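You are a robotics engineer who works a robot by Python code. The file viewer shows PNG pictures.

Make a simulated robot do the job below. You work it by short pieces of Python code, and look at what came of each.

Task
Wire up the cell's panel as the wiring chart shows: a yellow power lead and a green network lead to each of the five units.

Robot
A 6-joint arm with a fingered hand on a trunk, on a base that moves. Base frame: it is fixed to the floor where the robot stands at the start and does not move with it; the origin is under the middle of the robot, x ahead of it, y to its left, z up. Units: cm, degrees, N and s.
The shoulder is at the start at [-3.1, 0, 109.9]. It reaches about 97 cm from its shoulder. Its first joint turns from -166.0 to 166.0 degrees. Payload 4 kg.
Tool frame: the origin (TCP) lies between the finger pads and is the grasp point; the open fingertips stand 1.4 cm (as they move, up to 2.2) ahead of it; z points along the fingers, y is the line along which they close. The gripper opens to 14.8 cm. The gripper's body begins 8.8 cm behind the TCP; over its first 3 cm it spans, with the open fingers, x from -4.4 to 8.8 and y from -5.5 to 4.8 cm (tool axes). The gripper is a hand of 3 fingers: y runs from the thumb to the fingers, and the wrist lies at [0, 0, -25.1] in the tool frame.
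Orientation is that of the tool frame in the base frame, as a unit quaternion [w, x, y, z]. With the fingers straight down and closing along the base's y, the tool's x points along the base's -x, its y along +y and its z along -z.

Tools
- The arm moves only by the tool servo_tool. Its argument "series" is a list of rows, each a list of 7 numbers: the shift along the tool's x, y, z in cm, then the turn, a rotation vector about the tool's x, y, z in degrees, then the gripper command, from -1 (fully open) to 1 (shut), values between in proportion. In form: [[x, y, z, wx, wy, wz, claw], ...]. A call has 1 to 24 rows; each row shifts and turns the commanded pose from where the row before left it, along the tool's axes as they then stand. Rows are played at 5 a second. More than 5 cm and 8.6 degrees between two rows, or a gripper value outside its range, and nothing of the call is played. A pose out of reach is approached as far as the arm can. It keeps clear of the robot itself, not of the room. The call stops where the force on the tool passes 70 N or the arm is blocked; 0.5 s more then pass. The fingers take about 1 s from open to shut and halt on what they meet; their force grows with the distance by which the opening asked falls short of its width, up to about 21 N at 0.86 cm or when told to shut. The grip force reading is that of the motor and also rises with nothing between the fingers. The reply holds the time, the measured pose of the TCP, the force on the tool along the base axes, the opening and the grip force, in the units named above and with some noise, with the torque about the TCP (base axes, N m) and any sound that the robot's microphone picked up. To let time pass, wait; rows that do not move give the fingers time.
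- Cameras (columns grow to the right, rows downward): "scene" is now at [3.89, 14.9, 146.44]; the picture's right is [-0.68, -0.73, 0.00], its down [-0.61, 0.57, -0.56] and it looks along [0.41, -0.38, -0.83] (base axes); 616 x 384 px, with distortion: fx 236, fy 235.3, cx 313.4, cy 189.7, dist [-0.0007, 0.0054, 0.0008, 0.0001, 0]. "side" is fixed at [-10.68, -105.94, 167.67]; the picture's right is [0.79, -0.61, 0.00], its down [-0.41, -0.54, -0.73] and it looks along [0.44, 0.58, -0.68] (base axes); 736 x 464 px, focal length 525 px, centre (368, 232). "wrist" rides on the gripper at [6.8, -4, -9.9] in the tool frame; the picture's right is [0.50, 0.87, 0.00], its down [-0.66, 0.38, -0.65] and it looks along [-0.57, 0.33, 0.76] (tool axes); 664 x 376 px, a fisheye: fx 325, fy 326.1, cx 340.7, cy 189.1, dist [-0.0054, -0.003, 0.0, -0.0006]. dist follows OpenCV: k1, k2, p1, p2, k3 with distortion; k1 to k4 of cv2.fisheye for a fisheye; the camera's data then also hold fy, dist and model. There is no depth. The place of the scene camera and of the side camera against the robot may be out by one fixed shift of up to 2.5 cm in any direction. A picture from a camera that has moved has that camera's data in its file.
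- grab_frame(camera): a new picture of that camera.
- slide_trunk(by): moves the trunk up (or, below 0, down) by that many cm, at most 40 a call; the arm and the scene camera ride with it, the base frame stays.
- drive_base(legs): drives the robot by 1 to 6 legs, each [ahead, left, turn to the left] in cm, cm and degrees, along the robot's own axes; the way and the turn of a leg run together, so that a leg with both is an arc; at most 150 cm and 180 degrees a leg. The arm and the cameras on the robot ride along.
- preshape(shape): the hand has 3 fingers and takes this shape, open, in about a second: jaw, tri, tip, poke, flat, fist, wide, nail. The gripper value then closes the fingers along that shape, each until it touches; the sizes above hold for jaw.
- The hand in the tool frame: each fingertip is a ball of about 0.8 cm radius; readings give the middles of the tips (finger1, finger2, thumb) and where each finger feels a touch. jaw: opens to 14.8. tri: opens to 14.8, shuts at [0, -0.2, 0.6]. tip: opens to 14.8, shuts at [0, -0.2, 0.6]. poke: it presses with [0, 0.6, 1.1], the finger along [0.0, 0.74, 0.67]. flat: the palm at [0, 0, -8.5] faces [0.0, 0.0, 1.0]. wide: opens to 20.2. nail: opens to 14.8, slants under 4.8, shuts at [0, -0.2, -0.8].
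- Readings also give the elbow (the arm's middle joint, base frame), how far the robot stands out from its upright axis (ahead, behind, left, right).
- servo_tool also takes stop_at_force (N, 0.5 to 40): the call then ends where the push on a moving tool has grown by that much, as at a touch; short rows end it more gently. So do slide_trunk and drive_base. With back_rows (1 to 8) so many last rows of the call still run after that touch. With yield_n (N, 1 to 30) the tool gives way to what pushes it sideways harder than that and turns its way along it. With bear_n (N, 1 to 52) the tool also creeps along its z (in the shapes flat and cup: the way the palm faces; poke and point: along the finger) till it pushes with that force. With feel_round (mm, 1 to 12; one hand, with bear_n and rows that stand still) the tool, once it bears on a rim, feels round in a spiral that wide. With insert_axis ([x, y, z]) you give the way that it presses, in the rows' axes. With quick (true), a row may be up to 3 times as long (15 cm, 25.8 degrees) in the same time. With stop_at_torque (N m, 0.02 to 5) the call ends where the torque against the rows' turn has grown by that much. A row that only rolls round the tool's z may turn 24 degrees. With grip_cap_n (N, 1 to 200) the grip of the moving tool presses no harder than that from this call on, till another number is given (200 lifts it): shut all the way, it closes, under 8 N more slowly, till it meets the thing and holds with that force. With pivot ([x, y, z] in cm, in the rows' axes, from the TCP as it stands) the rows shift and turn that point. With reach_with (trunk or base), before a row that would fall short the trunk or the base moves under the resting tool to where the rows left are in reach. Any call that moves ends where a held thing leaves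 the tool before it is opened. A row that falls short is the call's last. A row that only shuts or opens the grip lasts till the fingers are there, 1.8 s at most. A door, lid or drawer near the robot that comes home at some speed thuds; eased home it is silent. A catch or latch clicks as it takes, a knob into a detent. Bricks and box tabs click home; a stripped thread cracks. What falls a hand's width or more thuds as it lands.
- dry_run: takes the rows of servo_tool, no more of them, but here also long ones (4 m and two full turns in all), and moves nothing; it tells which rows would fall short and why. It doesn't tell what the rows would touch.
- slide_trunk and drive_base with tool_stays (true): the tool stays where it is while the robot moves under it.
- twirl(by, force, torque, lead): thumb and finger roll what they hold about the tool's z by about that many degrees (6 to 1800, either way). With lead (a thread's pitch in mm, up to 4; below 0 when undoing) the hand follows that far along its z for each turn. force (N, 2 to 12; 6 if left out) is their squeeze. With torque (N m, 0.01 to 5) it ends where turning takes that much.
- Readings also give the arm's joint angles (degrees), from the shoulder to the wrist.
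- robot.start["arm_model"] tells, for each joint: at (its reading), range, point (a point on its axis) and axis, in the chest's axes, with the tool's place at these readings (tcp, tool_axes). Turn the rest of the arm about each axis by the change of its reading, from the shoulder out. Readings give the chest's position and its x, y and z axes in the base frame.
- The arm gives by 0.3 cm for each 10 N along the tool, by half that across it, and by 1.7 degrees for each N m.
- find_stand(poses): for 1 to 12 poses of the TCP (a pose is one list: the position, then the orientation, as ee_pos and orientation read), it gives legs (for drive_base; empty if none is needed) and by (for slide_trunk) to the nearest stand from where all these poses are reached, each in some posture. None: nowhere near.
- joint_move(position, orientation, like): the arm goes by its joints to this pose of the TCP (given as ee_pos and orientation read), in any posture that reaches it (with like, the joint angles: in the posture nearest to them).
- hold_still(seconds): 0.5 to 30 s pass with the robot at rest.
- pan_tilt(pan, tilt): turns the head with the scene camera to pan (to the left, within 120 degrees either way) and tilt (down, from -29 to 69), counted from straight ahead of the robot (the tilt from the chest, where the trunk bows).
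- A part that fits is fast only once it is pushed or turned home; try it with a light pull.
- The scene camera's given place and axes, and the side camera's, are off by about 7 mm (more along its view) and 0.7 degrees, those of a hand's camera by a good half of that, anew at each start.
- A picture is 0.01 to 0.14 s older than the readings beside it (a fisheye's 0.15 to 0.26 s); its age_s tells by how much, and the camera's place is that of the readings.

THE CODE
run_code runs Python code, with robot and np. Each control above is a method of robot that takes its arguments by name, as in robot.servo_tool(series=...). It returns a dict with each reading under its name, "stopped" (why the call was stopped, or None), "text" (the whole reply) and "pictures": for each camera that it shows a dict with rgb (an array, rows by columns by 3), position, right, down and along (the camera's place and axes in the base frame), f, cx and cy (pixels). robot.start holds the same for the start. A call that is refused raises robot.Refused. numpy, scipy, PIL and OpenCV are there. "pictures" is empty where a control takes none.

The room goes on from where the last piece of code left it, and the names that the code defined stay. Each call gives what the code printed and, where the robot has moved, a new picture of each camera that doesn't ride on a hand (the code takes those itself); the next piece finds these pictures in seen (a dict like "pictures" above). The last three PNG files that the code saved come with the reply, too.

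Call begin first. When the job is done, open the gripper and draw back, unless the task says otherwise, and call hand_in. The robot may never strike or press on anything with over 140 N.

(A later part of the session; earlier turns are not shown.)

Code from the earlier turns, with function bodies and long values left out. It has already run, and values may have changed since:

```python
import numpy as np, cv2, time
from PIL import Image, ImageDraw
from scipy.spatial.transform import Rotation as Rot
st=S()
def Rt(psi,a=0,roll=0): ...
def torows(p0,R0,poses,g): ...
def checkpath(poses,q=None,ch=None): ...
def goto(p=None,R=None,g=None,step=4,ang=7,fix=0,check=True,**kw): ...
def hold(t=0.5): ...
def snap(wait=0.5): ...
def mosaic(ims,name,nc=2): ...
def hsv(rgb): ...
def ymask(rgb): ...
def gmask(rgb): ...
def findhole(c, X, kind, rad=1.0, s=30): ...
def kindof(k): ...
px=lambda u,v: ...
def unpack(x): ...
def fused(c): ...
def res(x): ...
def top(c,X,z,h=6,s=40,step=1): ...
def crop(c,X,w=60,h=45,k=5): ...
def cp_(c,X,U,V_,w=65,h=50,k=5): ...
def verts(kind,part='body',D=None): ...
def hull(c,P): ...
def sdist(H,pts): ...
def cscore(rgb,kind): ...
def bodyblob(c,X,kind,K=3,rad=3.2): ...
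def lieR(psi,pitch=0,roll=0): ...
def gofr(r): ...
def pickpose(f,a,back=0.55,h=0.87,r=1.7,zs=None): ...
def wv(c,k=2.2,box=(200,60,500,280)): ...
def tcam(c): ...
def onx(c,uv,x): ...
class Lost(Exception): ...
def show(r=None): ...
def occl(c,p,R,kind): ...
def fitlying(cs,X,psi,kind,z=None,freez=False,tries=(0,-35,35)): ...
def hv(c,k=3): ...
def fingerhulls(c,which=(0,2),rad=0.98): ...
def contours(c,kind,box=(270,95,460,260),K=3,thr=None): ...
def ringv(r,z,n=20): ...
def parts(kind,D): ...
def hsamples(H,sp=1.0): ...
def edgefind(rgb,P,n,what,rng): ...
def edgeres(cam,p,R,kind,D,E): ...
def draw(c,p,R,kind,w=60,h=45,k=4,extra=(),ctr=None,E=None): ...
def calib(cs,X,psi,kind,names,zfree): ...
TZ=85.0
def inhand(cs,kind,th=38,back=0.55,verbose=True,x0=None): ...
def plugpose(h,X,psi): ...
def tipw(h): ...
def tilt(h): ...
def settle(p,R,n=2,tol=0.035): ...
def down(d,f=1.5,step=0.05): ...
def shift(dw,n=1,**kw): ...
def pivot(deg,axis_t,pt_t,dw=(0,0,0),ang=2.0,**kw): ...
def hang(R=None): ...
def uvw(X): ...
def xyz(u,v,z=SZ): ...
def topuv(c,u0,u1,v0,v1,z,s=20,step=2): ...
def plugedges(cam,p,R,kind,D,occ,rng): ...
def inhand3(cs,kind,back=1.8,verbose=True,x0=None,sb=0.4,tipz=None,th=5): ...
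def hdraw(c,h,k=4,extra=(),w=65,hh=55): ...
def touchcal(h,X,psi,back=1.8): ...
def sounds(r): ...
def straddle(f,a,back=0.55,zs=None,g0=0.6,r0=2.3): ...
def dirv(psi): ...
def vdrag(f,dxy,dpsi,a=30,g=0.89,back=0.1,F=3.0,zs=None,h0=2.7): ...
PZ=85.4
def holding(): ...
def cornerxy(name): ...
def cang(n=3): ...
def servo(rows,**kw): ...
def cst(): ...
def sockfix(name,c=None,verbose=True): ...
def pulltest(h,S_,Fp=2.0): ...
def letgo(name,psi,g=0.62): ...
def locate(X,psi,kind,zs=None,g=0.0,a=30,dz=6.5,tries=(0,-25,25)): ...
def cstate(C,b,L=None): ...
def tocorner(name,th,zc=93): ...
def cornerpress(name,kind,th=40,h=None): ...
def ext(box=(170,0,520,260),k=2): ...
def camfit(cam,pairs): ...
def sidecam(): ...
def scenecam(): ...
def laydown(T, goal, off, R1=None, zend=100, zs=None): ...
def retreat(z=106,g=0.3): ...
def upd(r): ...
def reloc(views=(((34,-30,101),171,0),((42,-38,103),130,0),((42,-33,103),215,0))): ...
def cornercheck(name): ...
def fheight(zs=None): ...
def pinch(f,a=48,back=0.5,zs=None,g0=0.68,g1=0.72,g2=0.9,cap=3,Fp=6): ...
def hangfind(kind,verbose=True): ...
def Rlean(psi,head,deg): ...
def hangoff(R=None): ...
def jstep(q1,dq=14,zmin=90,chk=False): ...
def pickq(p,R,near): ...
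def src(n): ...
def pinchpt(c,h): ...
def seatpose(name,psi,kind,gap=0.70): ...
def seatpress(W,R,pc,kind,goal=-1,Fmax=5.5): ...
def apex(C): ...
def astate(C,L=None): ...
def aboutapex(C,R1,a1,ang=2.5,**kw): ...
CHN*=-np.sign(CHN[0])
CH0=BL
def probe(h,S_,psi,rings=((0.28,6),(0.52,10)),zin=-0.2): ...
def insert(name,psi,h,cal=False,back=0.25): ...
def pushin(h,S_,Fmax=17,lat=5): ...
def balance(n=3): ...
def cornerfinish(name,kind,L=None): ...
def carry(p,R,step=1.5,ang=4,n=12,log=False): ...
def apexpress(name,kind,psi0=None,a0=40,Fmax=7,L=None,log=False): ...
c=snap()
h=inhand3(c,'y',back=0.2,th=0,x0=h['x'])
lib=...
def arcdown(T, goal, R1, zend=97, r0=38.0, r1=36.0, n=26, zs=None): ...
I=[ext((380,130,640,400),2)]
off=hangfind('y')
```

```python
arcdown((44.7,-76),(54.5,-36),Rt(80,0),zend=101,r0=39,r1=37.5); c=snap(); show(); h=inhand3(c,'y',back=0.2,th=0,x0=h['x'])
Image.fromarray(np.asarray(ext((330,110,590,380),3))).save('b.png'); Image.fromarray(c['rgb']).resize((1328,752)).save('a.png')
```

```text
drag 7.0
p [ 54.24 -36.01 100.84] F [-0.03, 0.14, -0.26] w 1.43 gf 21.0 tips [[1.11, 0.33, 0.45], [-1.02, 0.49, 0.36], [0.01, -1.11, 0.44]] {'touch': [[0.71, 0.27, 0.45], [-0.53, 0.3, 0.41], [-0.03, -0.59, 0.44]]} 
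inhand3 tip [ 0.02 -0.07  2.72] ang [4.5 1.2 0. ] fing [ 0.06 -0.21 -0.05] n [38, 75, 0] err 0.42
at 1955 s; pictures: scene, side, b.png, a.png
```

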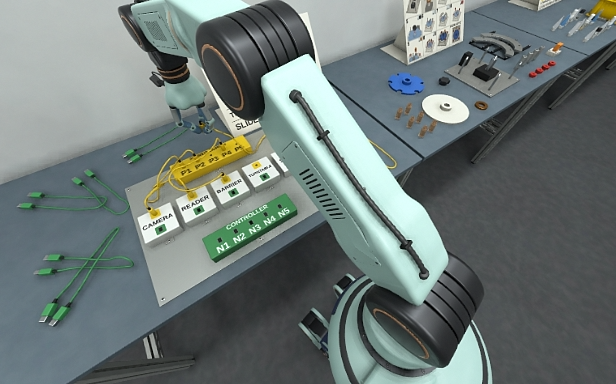

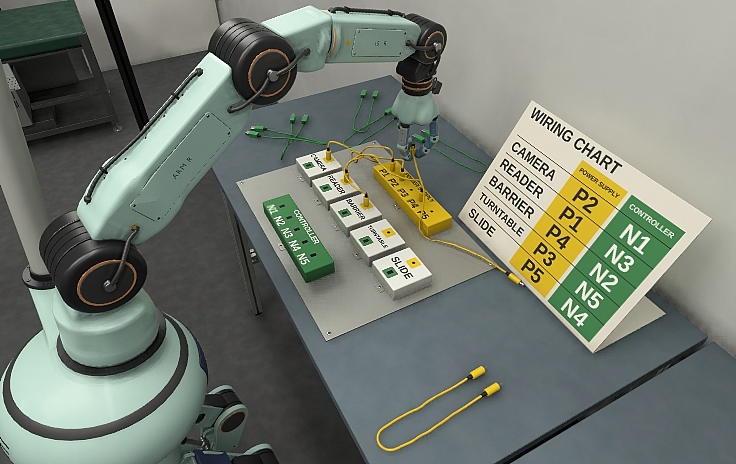

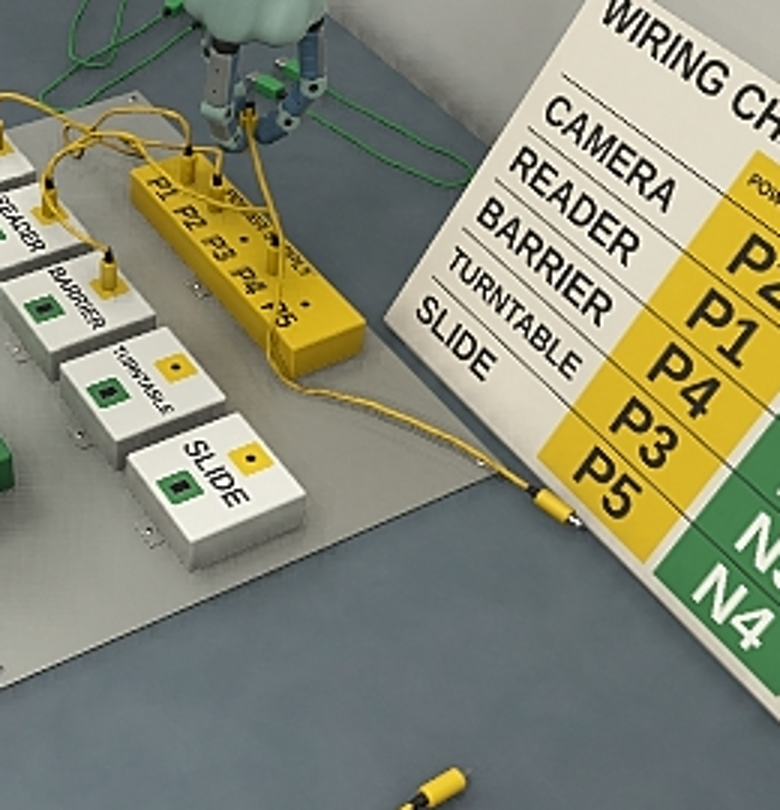

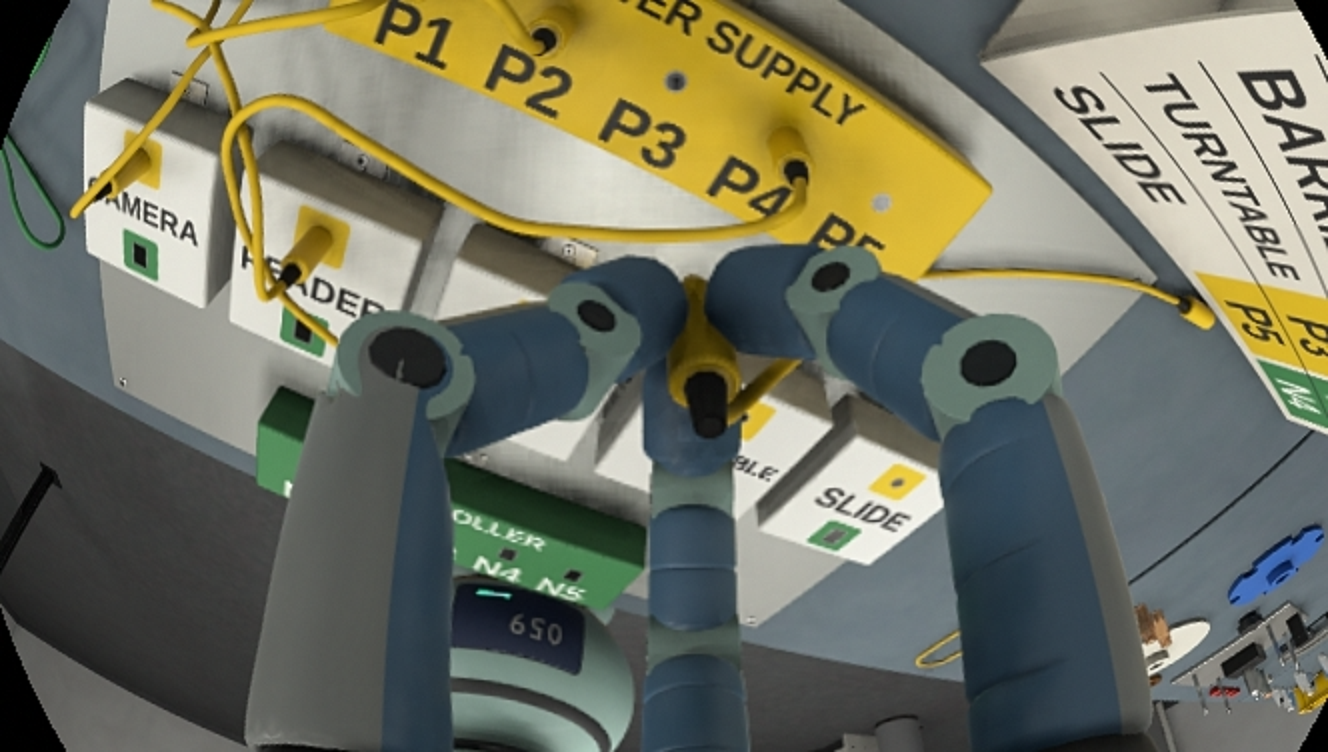

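```python
carry((56.5,-35,100),Rt(52,0),1.0,4)
if insert('P3',52,h): retreat()
Image.fromarray(np.asarray(ext((330,110,590,380),3))).save('b.png')
```

```text
socket seen off by [-0.07 -0.03  0.  ]
first contact [ 0.02 -0.1  -0.21] [1.21, 0.46, 0.2]
heard snap
[(-0.38, 1.8), (-0.39, 2.5), (-0.5, 3.6), (-0.45, 4.0), (-0.57, 4.6), (-0.63, 6.3), (-0.63, 6.5), (-0.75, 8.1), (-0.75, 9.2), (-0.87, 9.9), (-0.87, 11.4), (-0.87, 11.9), (-1.16, 9.0), (-1.22, 9.5), (-1.22, 11.2), (-1.28, 13.1)] F [-0.43, 0.0, 13.11] ['snap']
pull [-0.52, -0.18, -4.93] rise 0.12
retreat [ 55.86 -34.8  106.03] [0.06, 0.1, -0.45]
at 1999 s; pictures: scene, side, a.png, b.png
```

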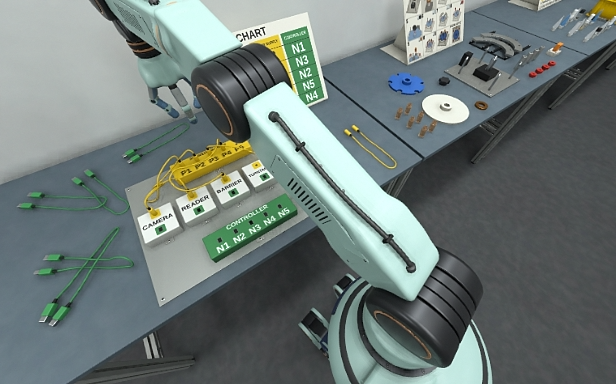

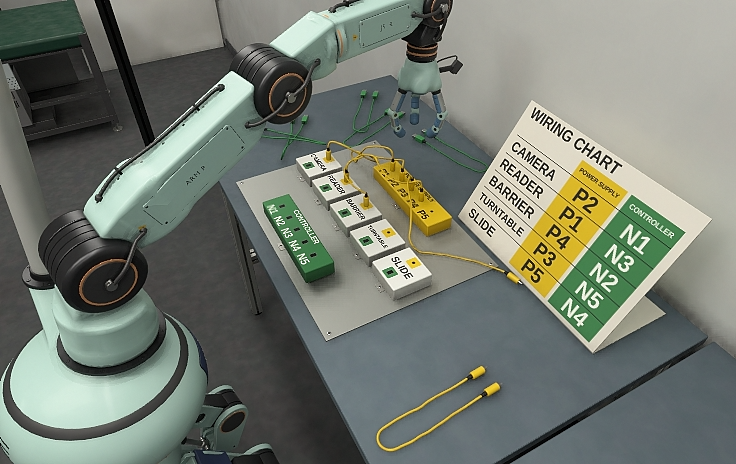

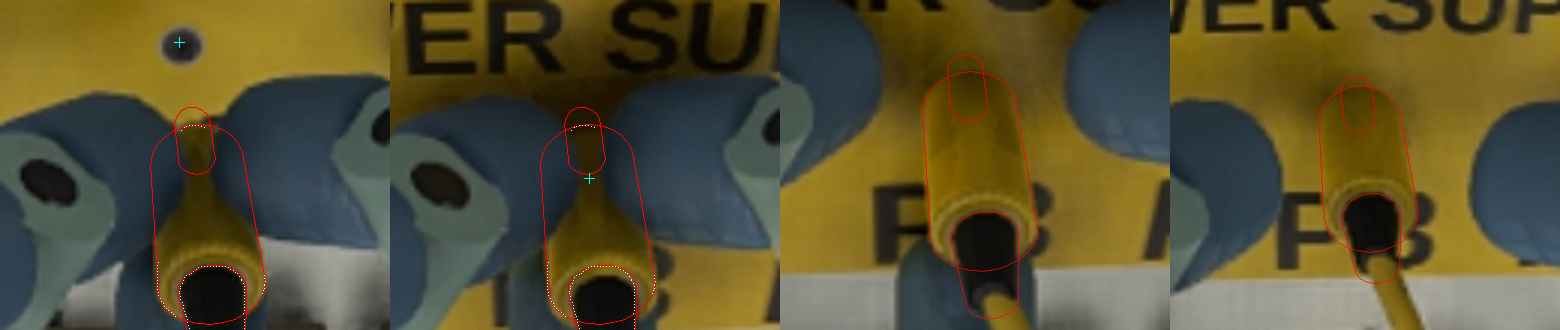

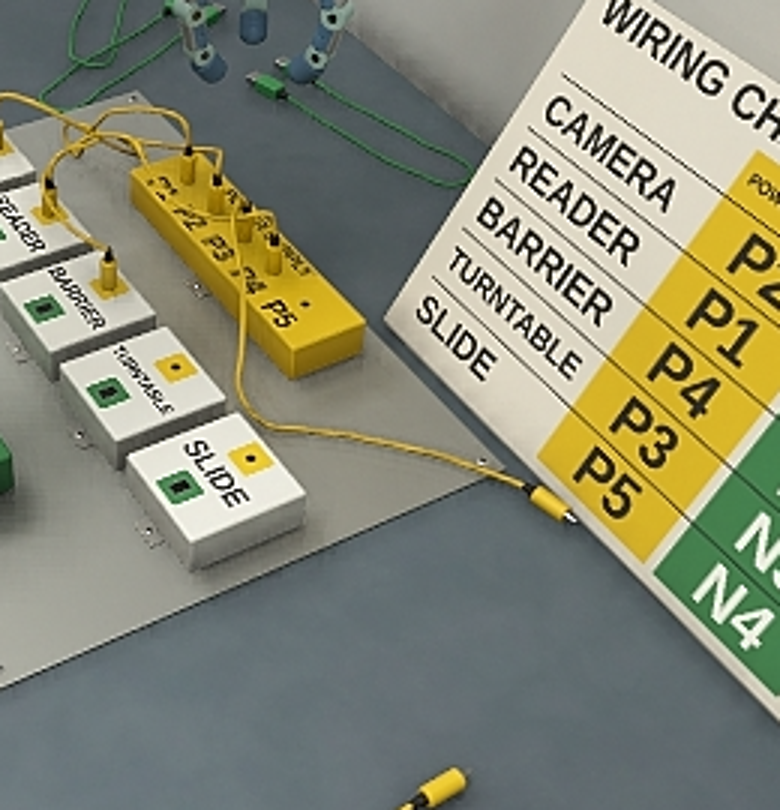

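```python
lib=r'''
def chartgap(p,R,g=0.89):
    # least distance of fingers, hand body and camera from the chart's face
    r=0.78+3.75*(1-g); P=[]
    for e in ([.866,.5,0],[-.866,.5,0],[0,-1,0]):
        e=np.array(e); P+=[(e*r+[0,0,0.6],0.85),(e*(r+1.15)+[0,0,-1.4],1.1),(e*min(r+3.35,max(5.0,r+1.5))+[0,0,-4.1],1.2),(e*4.3+[0,0,-9.5],1.5)]
    P+=[(np.array([6.8,-4,-10.5]),2.5),(np.array([0,0,-25.]),7),(np.array([0,0,-12.]),5.3)]
    return min((p+R@x-CH0)@CHN-rr for x,rr in P)
'''
open('lib43.py','w').write(lib); exec(lib)
goto((46,-48,108),Rt(130,0)); goto((46,-58,104),Rt(215,0)); goto((50,-64,95),Rt(275,25),g=0.0); c=snap(); print(chartgap(st.p,st.R,0))
f=fitlying(c,(55.5,-67),-85,'y'); print(f['x'],f['err'])
mosaic([top(c,(52,-61),TZ+0.6,10,40,2)],'a.png',1)
```

```text
7.5691124575698066
[ 56.63 -66.71 -88.32  85.65   0.     0.  ] 0.33853784690518474
at 2007 s; pictures: scene, side, a.png
```

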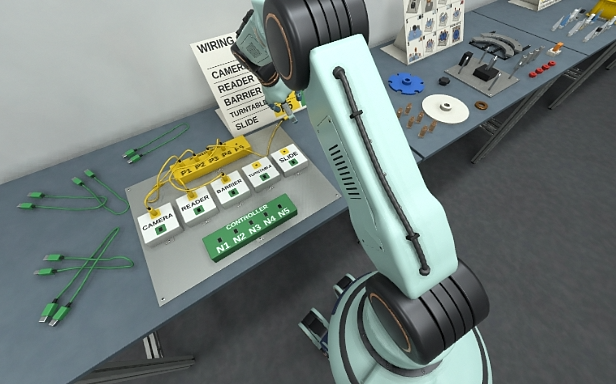

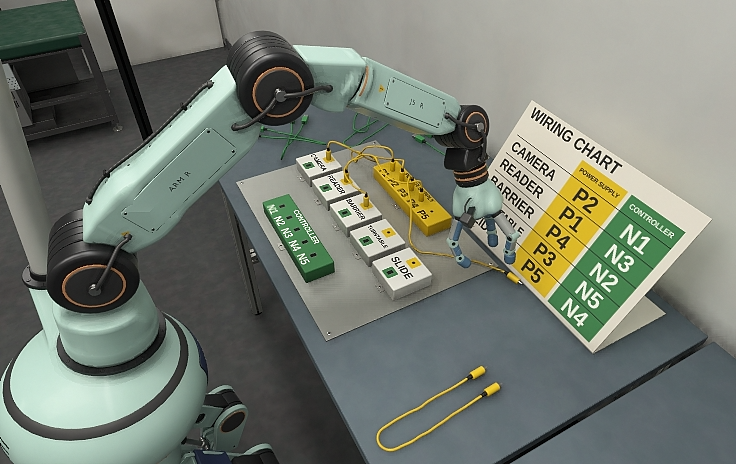

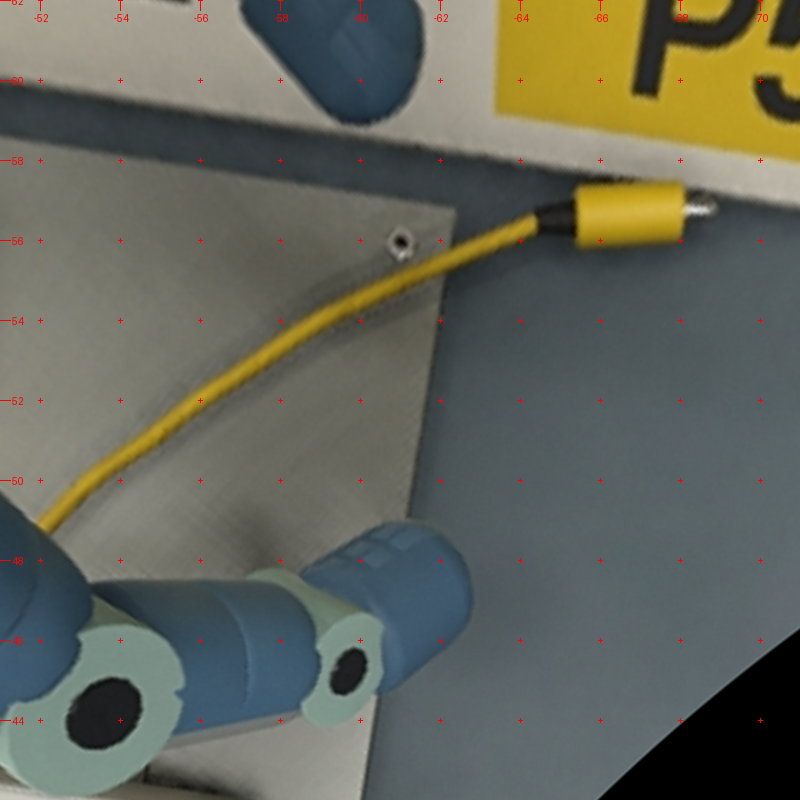

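```python
CH0=CH0+np.array([-0.6,0,0]); R=Rt(171,0)
goto((50,-60,97),Rt(220,5),g=0.95); goto((54,-56.5,92),R,g=0.98); P=np.array([55.6,-56.3,PZ+1.45]); print(chartgap(P,R,0.98))
goto(P+[0,0,1],R,step=1); down(1.6,1.5,0.08); print(st.p); shift([0,0,0.08]); I=[ext((400,190,560,330),3)]
shift([-8,-2.6,0],20,stop_at_force=5); hold(1); I.append(ext((400,190,560,330),3)); shift([0.5,0,0.5],2); shift([0,0,5],3); hold(1); I.append(ext((400,190,560,330),3)); mosaic(I,'b.png',3)
```

```text
2.392267488317641
[ 55.69 -56.3   86.98]
at 2025 s; pictures: scene, side, b.png
```

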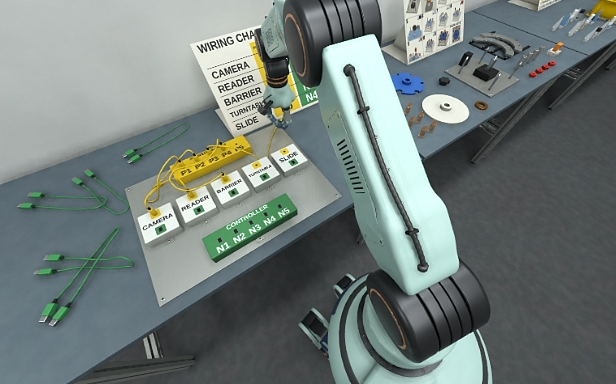

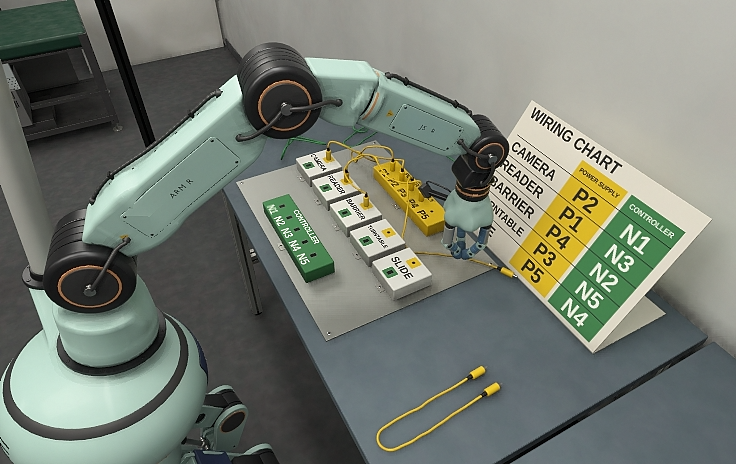

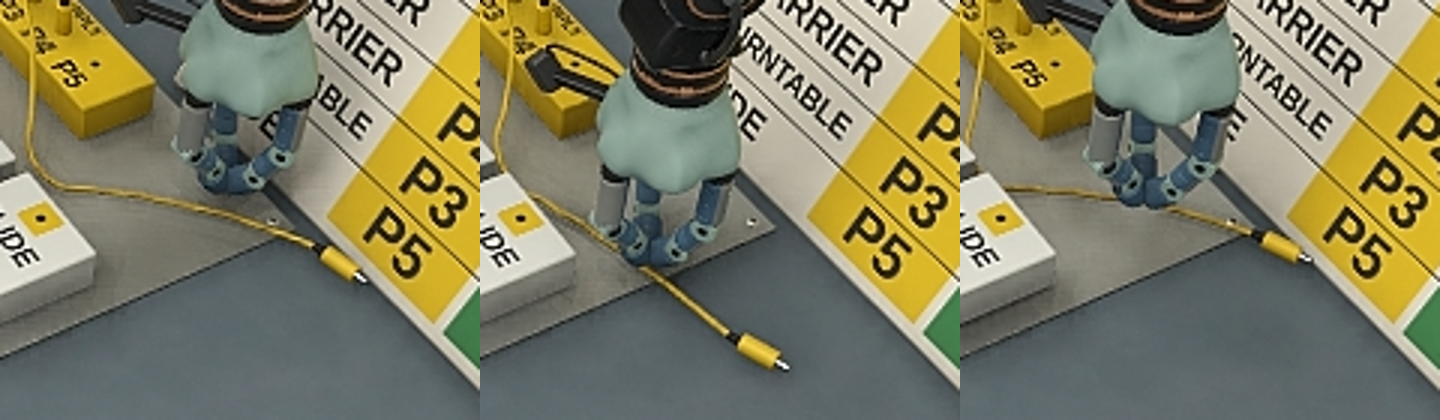

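```python
goto((49,-60,95),Rt(230,10),g=0.2); goto((51,-58,92.5),Rt(290,36),g=0.0); c=snap(); print(chartgap(st.p,st.R,0),st.q)
mosaic([top(c,(51,-58),PZ+0.3,9,45,1)],'a.png',1); Image.fromarray(np.asarray(ext((380,170,560,330),4))).save('b.png')
```

```text
6.239936311037564 [  5.7  36.1   0.   88.4 -50.6  41.7 -78.1]
at 2030 s; pictures: scene, side, a.png, b.png
```

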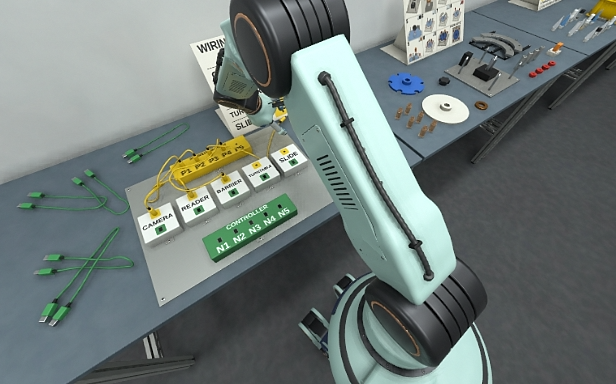

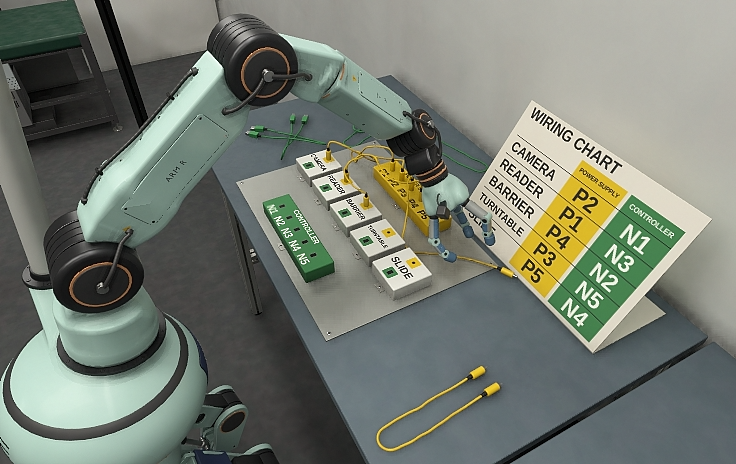

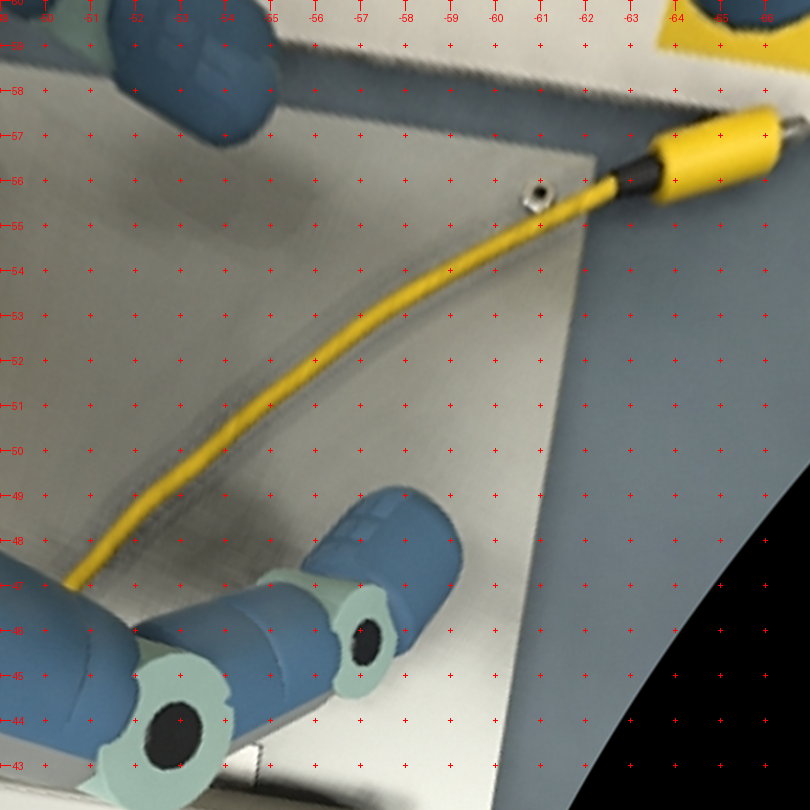

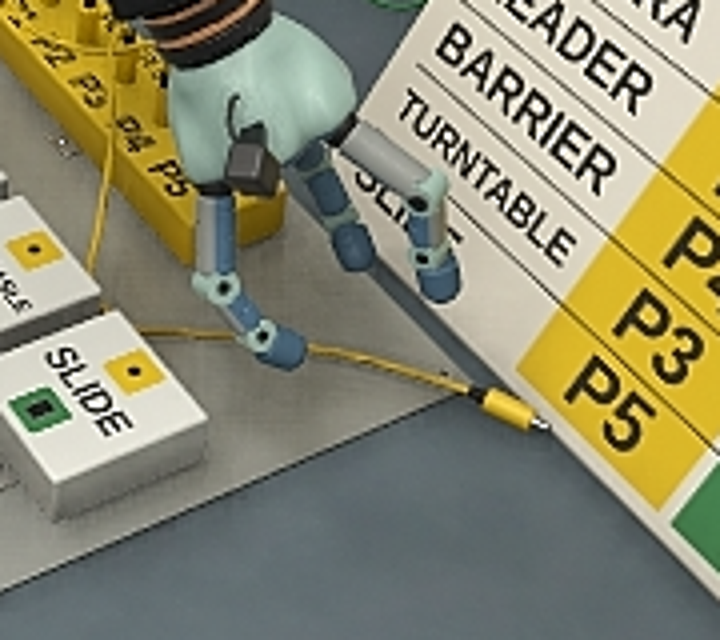

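```python
def mpose(xy,psi,z,a=46,g=0.72):
    return pickpose(dict(p=np.array([xy[0],xy[1],0.]),psi=psi),a,0,h=z,r=0.78+3.75*(1-g),zs=0)
p,R=mpose((53.0,-57.4),-62,PZ+0.95); print(chartgap(p,R,0.72)); goto(p+[0,0,2.5],R,g=0.72); goto(p+[0,0,0.4],R,step=1); down(0.6,2,0.07); print(fheight(PZ)); shift([0,0,0.08]); hz=fheight(PZ)
L=[hv(snap(),2)]; I=[ext((400,190,560,330),3)]
p,R=mpose((49,-59.3),-75,PZ+hz); goto(p,R,step=0.4,ang=2,stop_at_force=5); L.append(hv(snap(),2)); I.append(ext((400,190,560,330),3))
p,R=mpose((49.6,-63.6),-76,PZ+hz); goto(p,R,step=0.4,ang=2,stop_at_force=5); c=snap(); L.append(hv(c,2)); I.append(ext((400,190,560,330),3)); show()
mosaic(I,'b.png',3); mosaic(L,'a.png',3)
```

```text
3.808869267146211
0.7973816520436685
p [ 49.5  -63.72  87.41] F [0.19, 0.27, 0.04] w 2.02 gf 0.1 tips [[1.63, 0.86, 0.65], [-1.61, 0.93, 0.63], [-0.07, -1.8, 0.52]] {}
at 2042 s; pictures: scene, side, b.png, a.png
```

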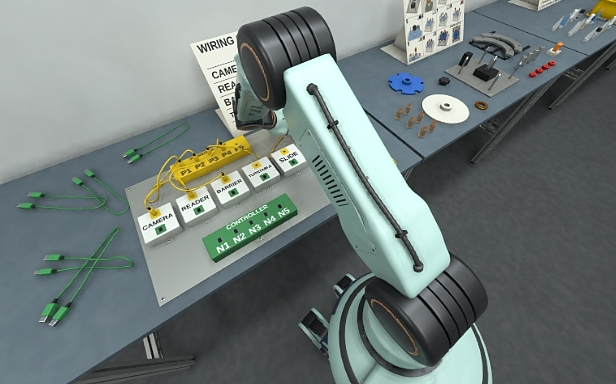

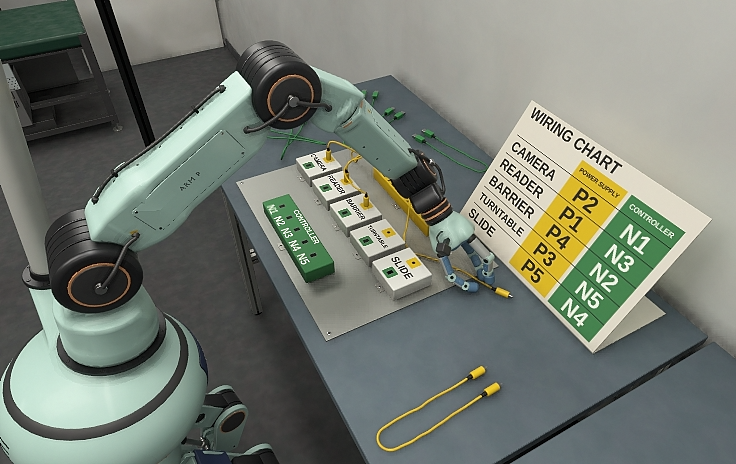

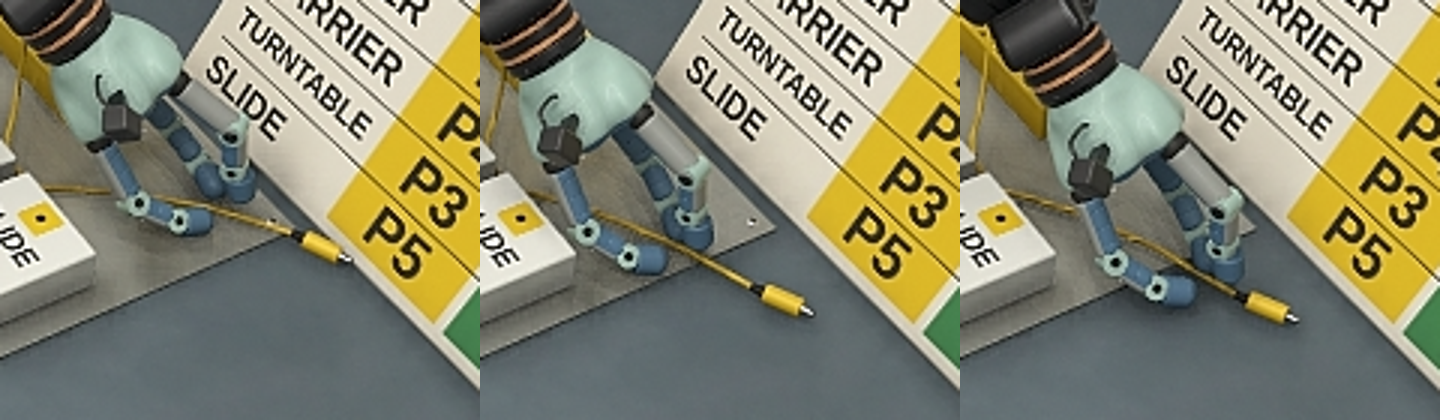

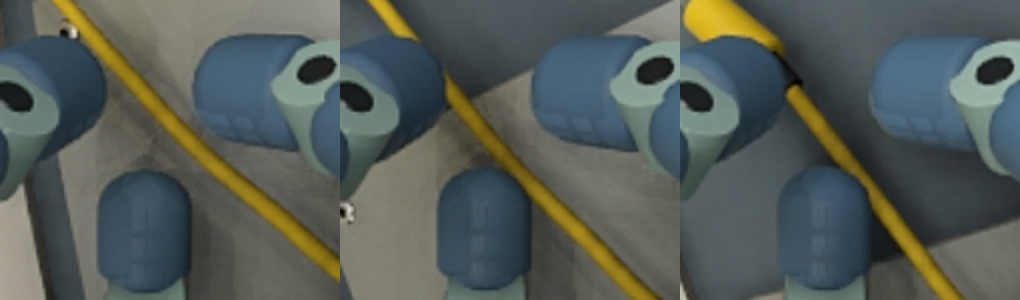

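```python
p,R=mpose((49.9,-64.8),-73,TZ+0.93); goto(p,R,step=0.3,ang=2,stop_at_force=4)
p,R=mpose((50.9,-68.4),-73,TZ+0.93); goto(p,R,step=0.3,ang=2,stop_at_force=4); c=snap(); show(); print(fheight())
h=inhand(c,'y',44,back=0.0); mosaic([hdraw(c,h,3,[],85,75),hv(c,3)],'a.png',2); Image.fromarray(np.asarray(ext((400,190,560,330),4))).save('b.png')
```

```text
p [ 50.91 -68.52  86.99] F [0.16, -0.13, 0.2] w 2.02 gf 0.1 tips [[1.51, 0.97, 0.59], [-1.61, 0.93, 0.63], [-0.07, -1.8, 0.52]] {} 
0.8856828221844211
inhand tip [ 0.28 -0.46  2.06] ang [48.3 10.2  0. ] fing [ 0.03 -0.14  0.2 ] n [111, 69, 11] err 0.18
at 2048 s; pictures: scene, side, a.png, b.png
```

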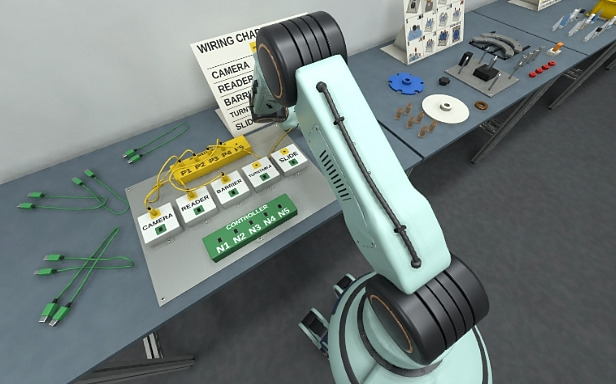

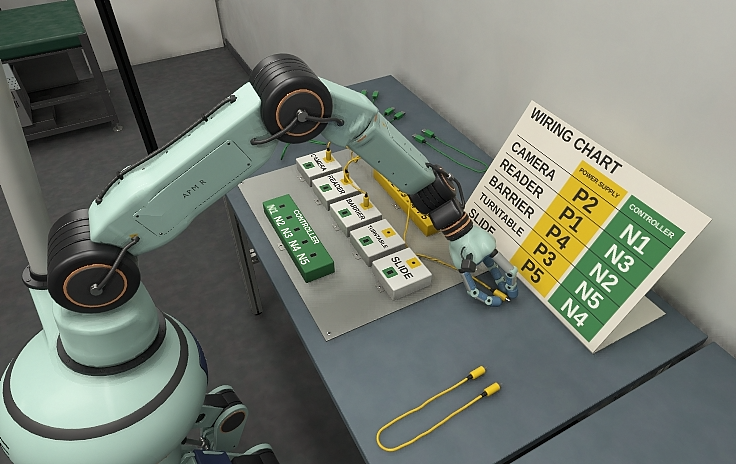

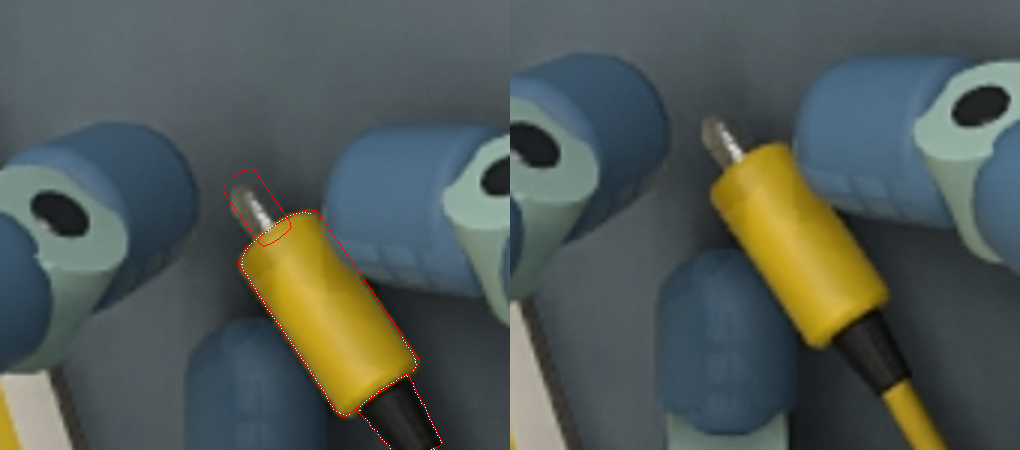

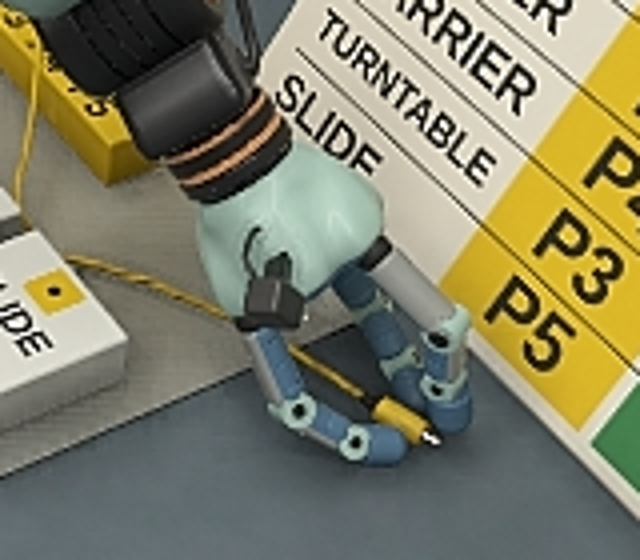

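```python
lib=r'''
def closepinch(zs=None,g2=0.885,cap=3,Fp=4):
    hold()
    for k in range(8):
        if st.r['mean force'][2]>Fp: break
        shift([0,0,-0.1]); hold()
    print('pressed',k,'height %.2f'%fheight(zs),st.r['mean force'],st.r.get('touch'))
    v=st.R.T@np.array([0,0,-0.04]); g=st.g
    servo([[float(x) for x in v]+[0,0,0,g+(g2-g)*(i+1)/3] for i in range(3)],grip_cap_n=cap); hold(); print('closed, height %.2f'%fheight(zs)); show()
    shift([0,0,0.6],4); hold(); shift([0,0,1.0],4); c=snap(); show(); return c
'''
open('lib44.py','w').write(lib); exec(lib)
shift(-0.25*dirv(-73),2); c=closepinch(); h=inhand(c,'y',44,back=0.1); L=[hdraw(c,h,2,[],85,75)]; st.th=44
carry(st.p+[-1,0,4],st.R,0.7,3,3,'y')
try: h=apexpress('SLI_BR','y',-70,a0=42,L=L,log='y')
finally: Image.fromarray(np.asarray(ext((300,130,600,380),3))).save('b.png')
```

```text
pressed 3 height 0.83 [-0.54, 0.44, 6.31] [[1.41, 1.27, 1.35], [-1.41, 1.37, 1.3], None]
closed, height 0.85
p [ 50.84 -68.3   86.59] F [0.2, -0.07, 1.52] w 1.7 gf 3.0 tips [[1.31, 0.56, 0.52], [-1.26, 0.61, 0.42], [-0.05, -1.4, 0.57]] {'touch': [[0.96, 0.82, 0.75], [-1.11, 1.0, 0.68], None]} 
p [ 50.87 -68.38  88.13] F [0.11, 0.28, -0.22] w 1.69 gf 3.5 tips [[1.31, 0.56, 0.52], [-1.26, 0.61, 0.42], [-0.05, -1.4, 0.57]] {'touch': [[0.62, 0.64, 0.64], [-0.61, 0.85, 0.56], None]} 
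inhand tip [ 0.38 -0.92  2.07] ang [50.4  9.1  0. ] fing [-0.   -0.28  0.03] n [78, 48, 11] err 0.12
 at [ 50.4 -68.4  90.1] th 51 yaw 9 off 0.29 back -0.04 w 1.69 gf 3.4
 at [ 49.8 -68.4  92.1] th 52 yaw 8 off 0.29 back -0.04 w 1.69 gf 2.9
 at [ 47.4 -65.3  92.3] th 50 yaw 11 off 0.30 back -0.03 w 1.67 gf 3.2
 at [ 45.1 -62.1  92.3] th 49 yaw 12 off 0.31 back -0.03 w 1.67 gf 3.6
 at [ 42.6 -58.9  92.5] th 49 yaw 12 off 0.32 back -0.03 w 1.67 gf 3.7
 at [ 42.2 -58.3  92.5] th 49 yaw 12 off 0.32 back -0.03 w 1.67 gf 3.1
apex [0.14 1.47 0.84] Ftool [-0.59 -0.82  0.03] [True, True, False] 1.67 tips [1.31 0.56 0.52] [-0.05 -1.4   0.57]
apex [0.03 1.25 0.59] Ftool [-0.03 -0.87 -0.45] [True, True, False] 1.67 tips [1.31 0.56 0.52] [-0.05 -1.4   0.57]
apex [-0.03  0.82  0.33] Ftool [-0.07 -0.66  0.15] [True, True, True] 1.56 tips [1.21 0.64 0.43] [-0.08 -1.35  0.47]
apex [-0.1   0.72  0.3 ] Ftool [-0.25 -0.92  0.02] [True, True, True] 1.55 tips [1.21 0.64 0.43] [ 0.1  -1.41  0.51]
apex [0.15 0.58 0.38] Ftool [ 0.28 -1.37  0.41] [True, True, True] 1.56 tips [1.15 0.65 0.44] [ 0.1  -1.41  0.51]
out -0.07 side 0.19 z 3.30 Fb 1.2 Fz -0.1 [True, True, True] 1.56
out 0.07 side 0.21 z 2.51 Fb 1.2 Fz 0.2 [True, True, True] 1.57
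balance (array([-0.01, -0.1 ]), array([1.27, 1.39, 1.41]))
p [ 43.06 -59.16  94.31] F [-0.24, 0.47, -0.44] w 1.39 gf 20.8 tips [[0.89, 0.5, 0.51], [-1.0, 0.65, 0.35], [-0.03, -1.17, 0.4]] {'touch': [[0.49, 0.24, 0.41], [-0.52, 0.24, 0.35], [0.0, -0.75, 0.51]]} 
balance (array([-0.09, -0.01]), array([1.02, 1.19, 1.17]))
inhand3 tip [ 0.12 -0.2   2.76] ang [7.4 7.1 0. ] fing [ 0.13 -0.11 -0.1 ] n [49, 76, 15] err 0.51
at 2112 s; pictures: scene, side, a.png, b.png
```

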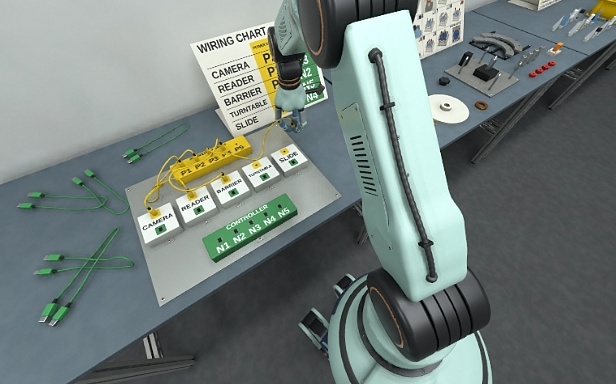

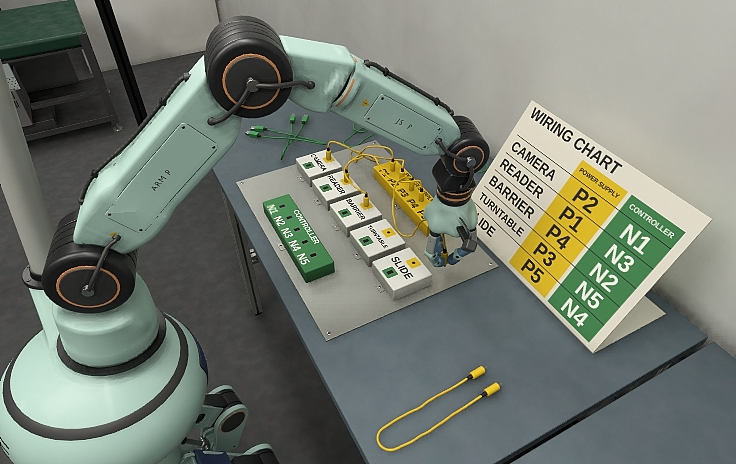

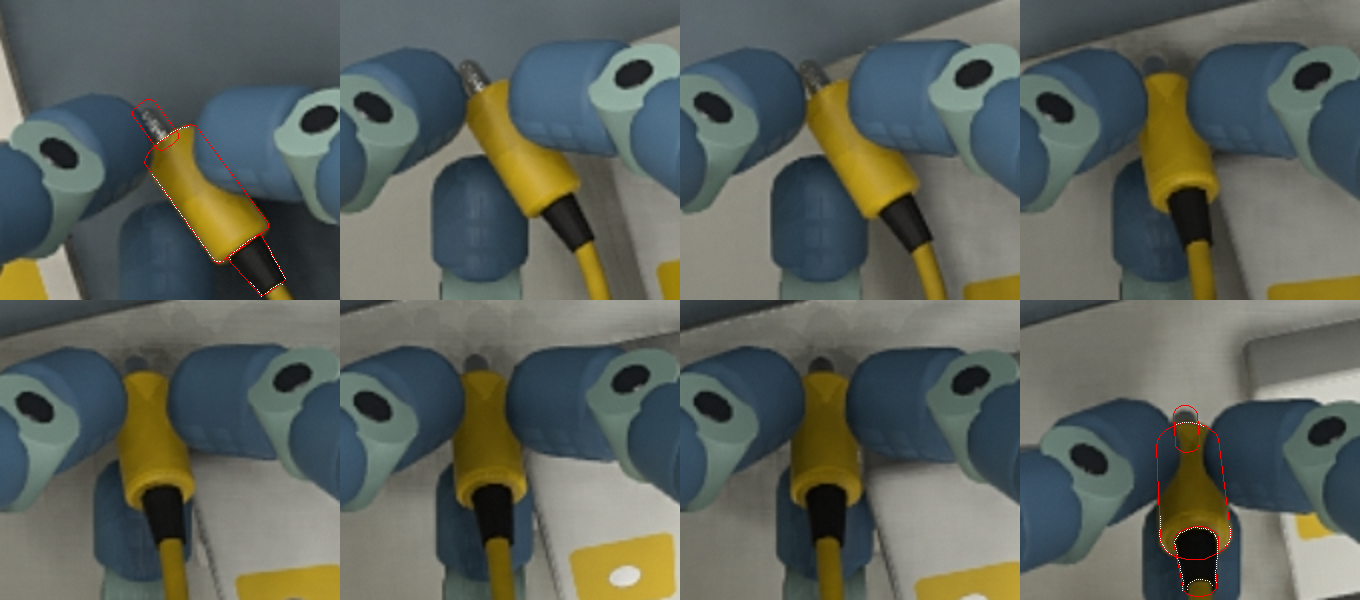

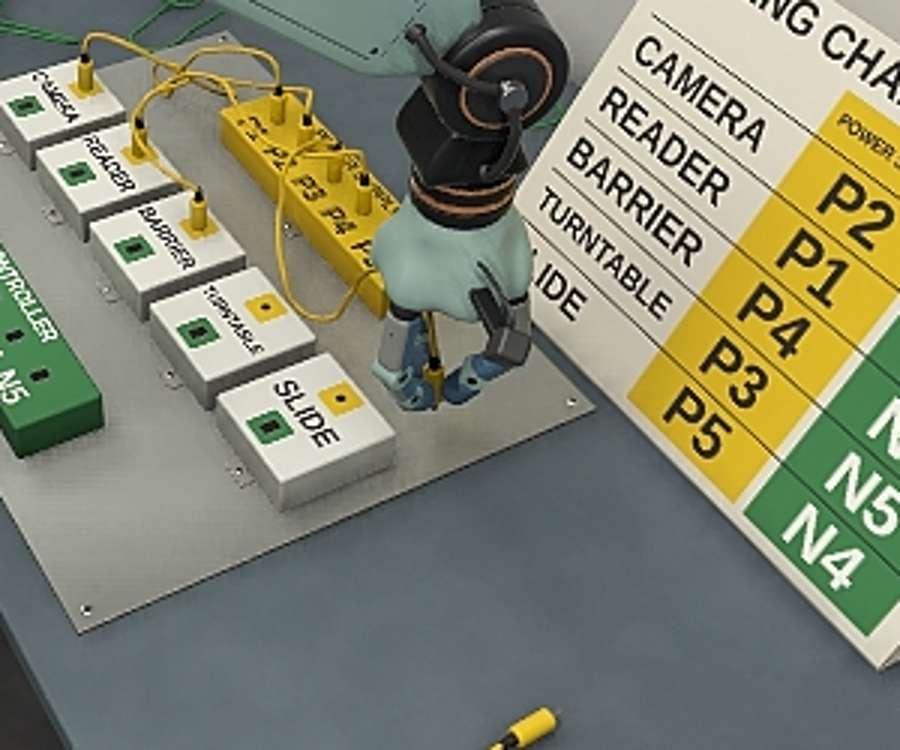

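```python
carry((45,-50,106),Rt(-85,0),1.5,4); carry((46,-36,107),Rt(-115,0),1.5,4); carry((43.5,-42,97),Rt(-115,0),1.5,4)
c=snap(); show(); h=inhand3(c,'y',back=0.2,th=0,x0=h['x']); I=[ext((320,110,520,330),3)]
if st.r['gripper_force']>19 and h['err']<0.8:
    if insert('TURy',-115,h): retreat()
I.append(ext((320,110,520,330),3)); mosaic(I,'b.png',2)
```

```text
p [ 43.46 -42.05  96.95] F [-0.35, 0.25, -0.37] w 1.39 gf 20.6 tips [[0.89, 0.5, 0.51], [-1.0, 0.65, 0.35], [-0.03, -1.17, 0.4]] {'touch': [[0.51, 0.29, 0.35], [-0.64, 0.34, 0.31], [-0.09, -0.73, 0.47]]} 
inhand3 tip [ 0.   -0.16  2.82] ang [ 6.3  5.7 -0. ] fing [ 0.19 -0.11 -0.15] n [49, 80, 16] err 0.42
socket seen off by [0.03 0.05 0.  ]
first contact [-0.14 -0.02 -0.26] [0.35, -0.23, 0.12]
heard snap
[(-0.35, 1.8), (-0.42, 2.4), (-0.56, 3.4), (-0.55, 5.0), (-0.65, 5.2), (-0.73, 6.9), (-0.73, 8.5), (-0.82, 10.0), (-0.91, 11.7), (-0.85, 12.2), (-0.99, 14.2), (-1.17, 10.3), (-1.2, 9.6), (-1.3, 11.8), (-1.29, 14.1)] F [1.49, -0.9, 14.1] ['snap']
pull [0.26, 0.0, -2.36] rise 0.11
retreat [ 42.29 -43.04 105.96] [-0.01, -0.42, 0.21]
at 2163 s; pictures: scene, side, a.png, b.png
```

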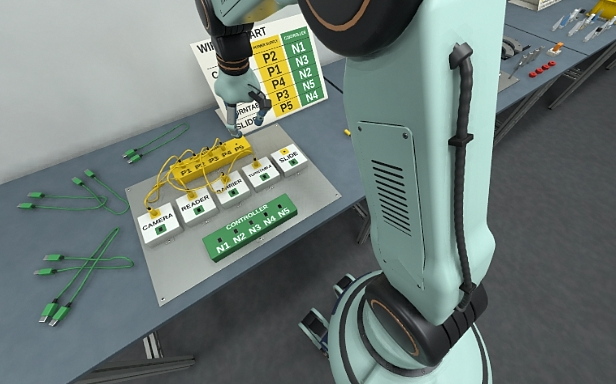

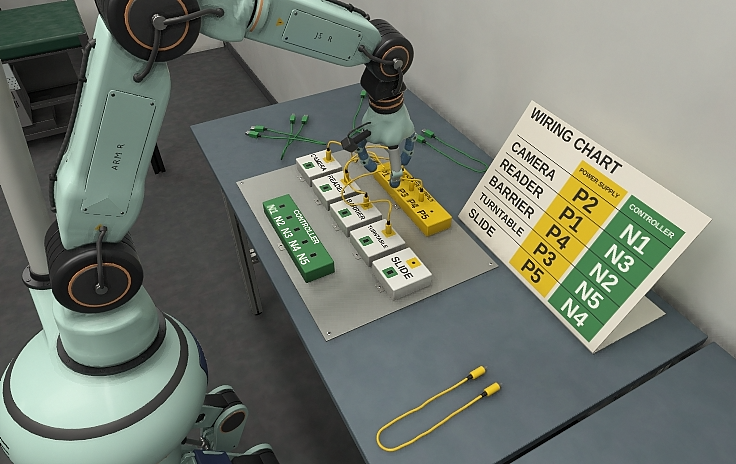

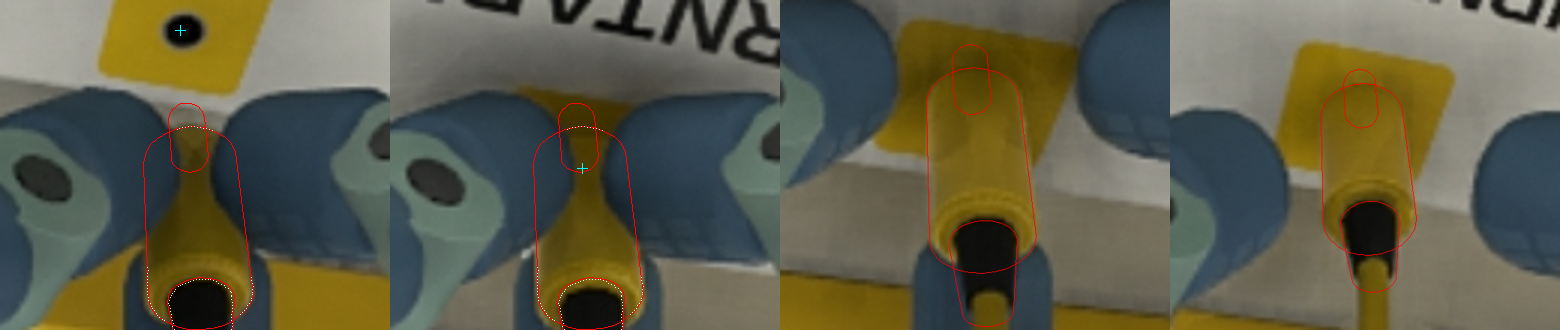

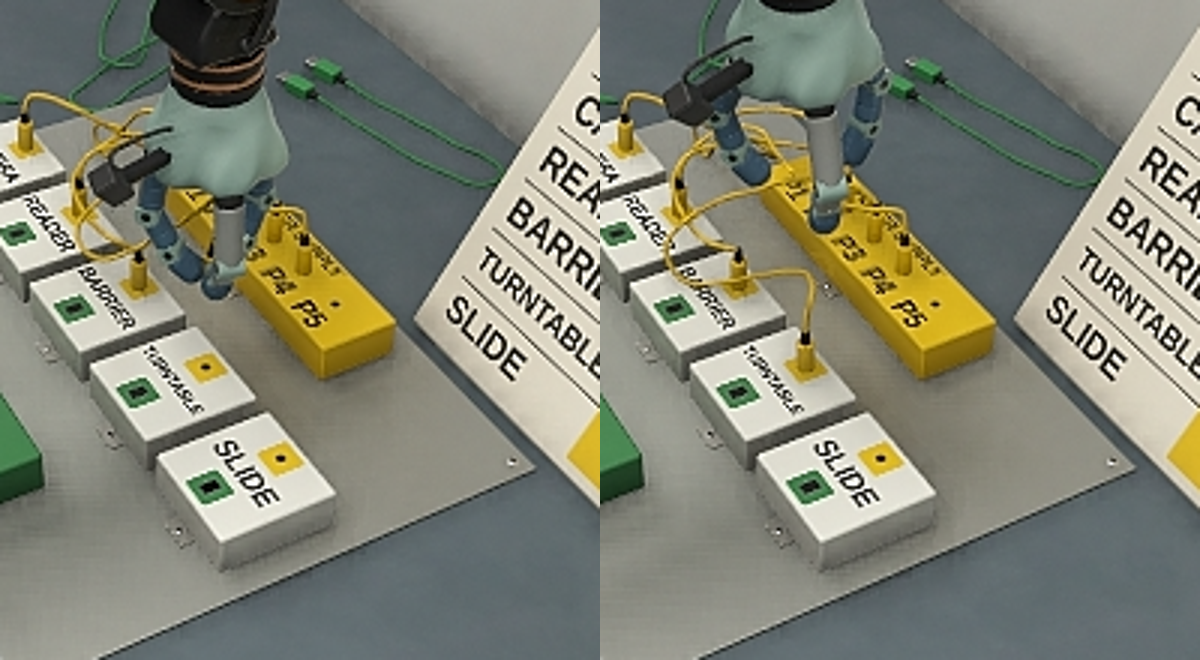

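```python
goto((34,-58,108),Rt(-130,5)); goto((22,-74,101),Rt(-150,10),g=-0.8); c=snap(); print(st.q)
mosaic([top(c,(24,-75),TZ+0.3,16,26,2)],'a.png',1)
```

```text
[ 44.7  17.9   0.  100.8  -4.4  57.9 -71.8]
at 2167 s; pictures: scene, side, a.png
```

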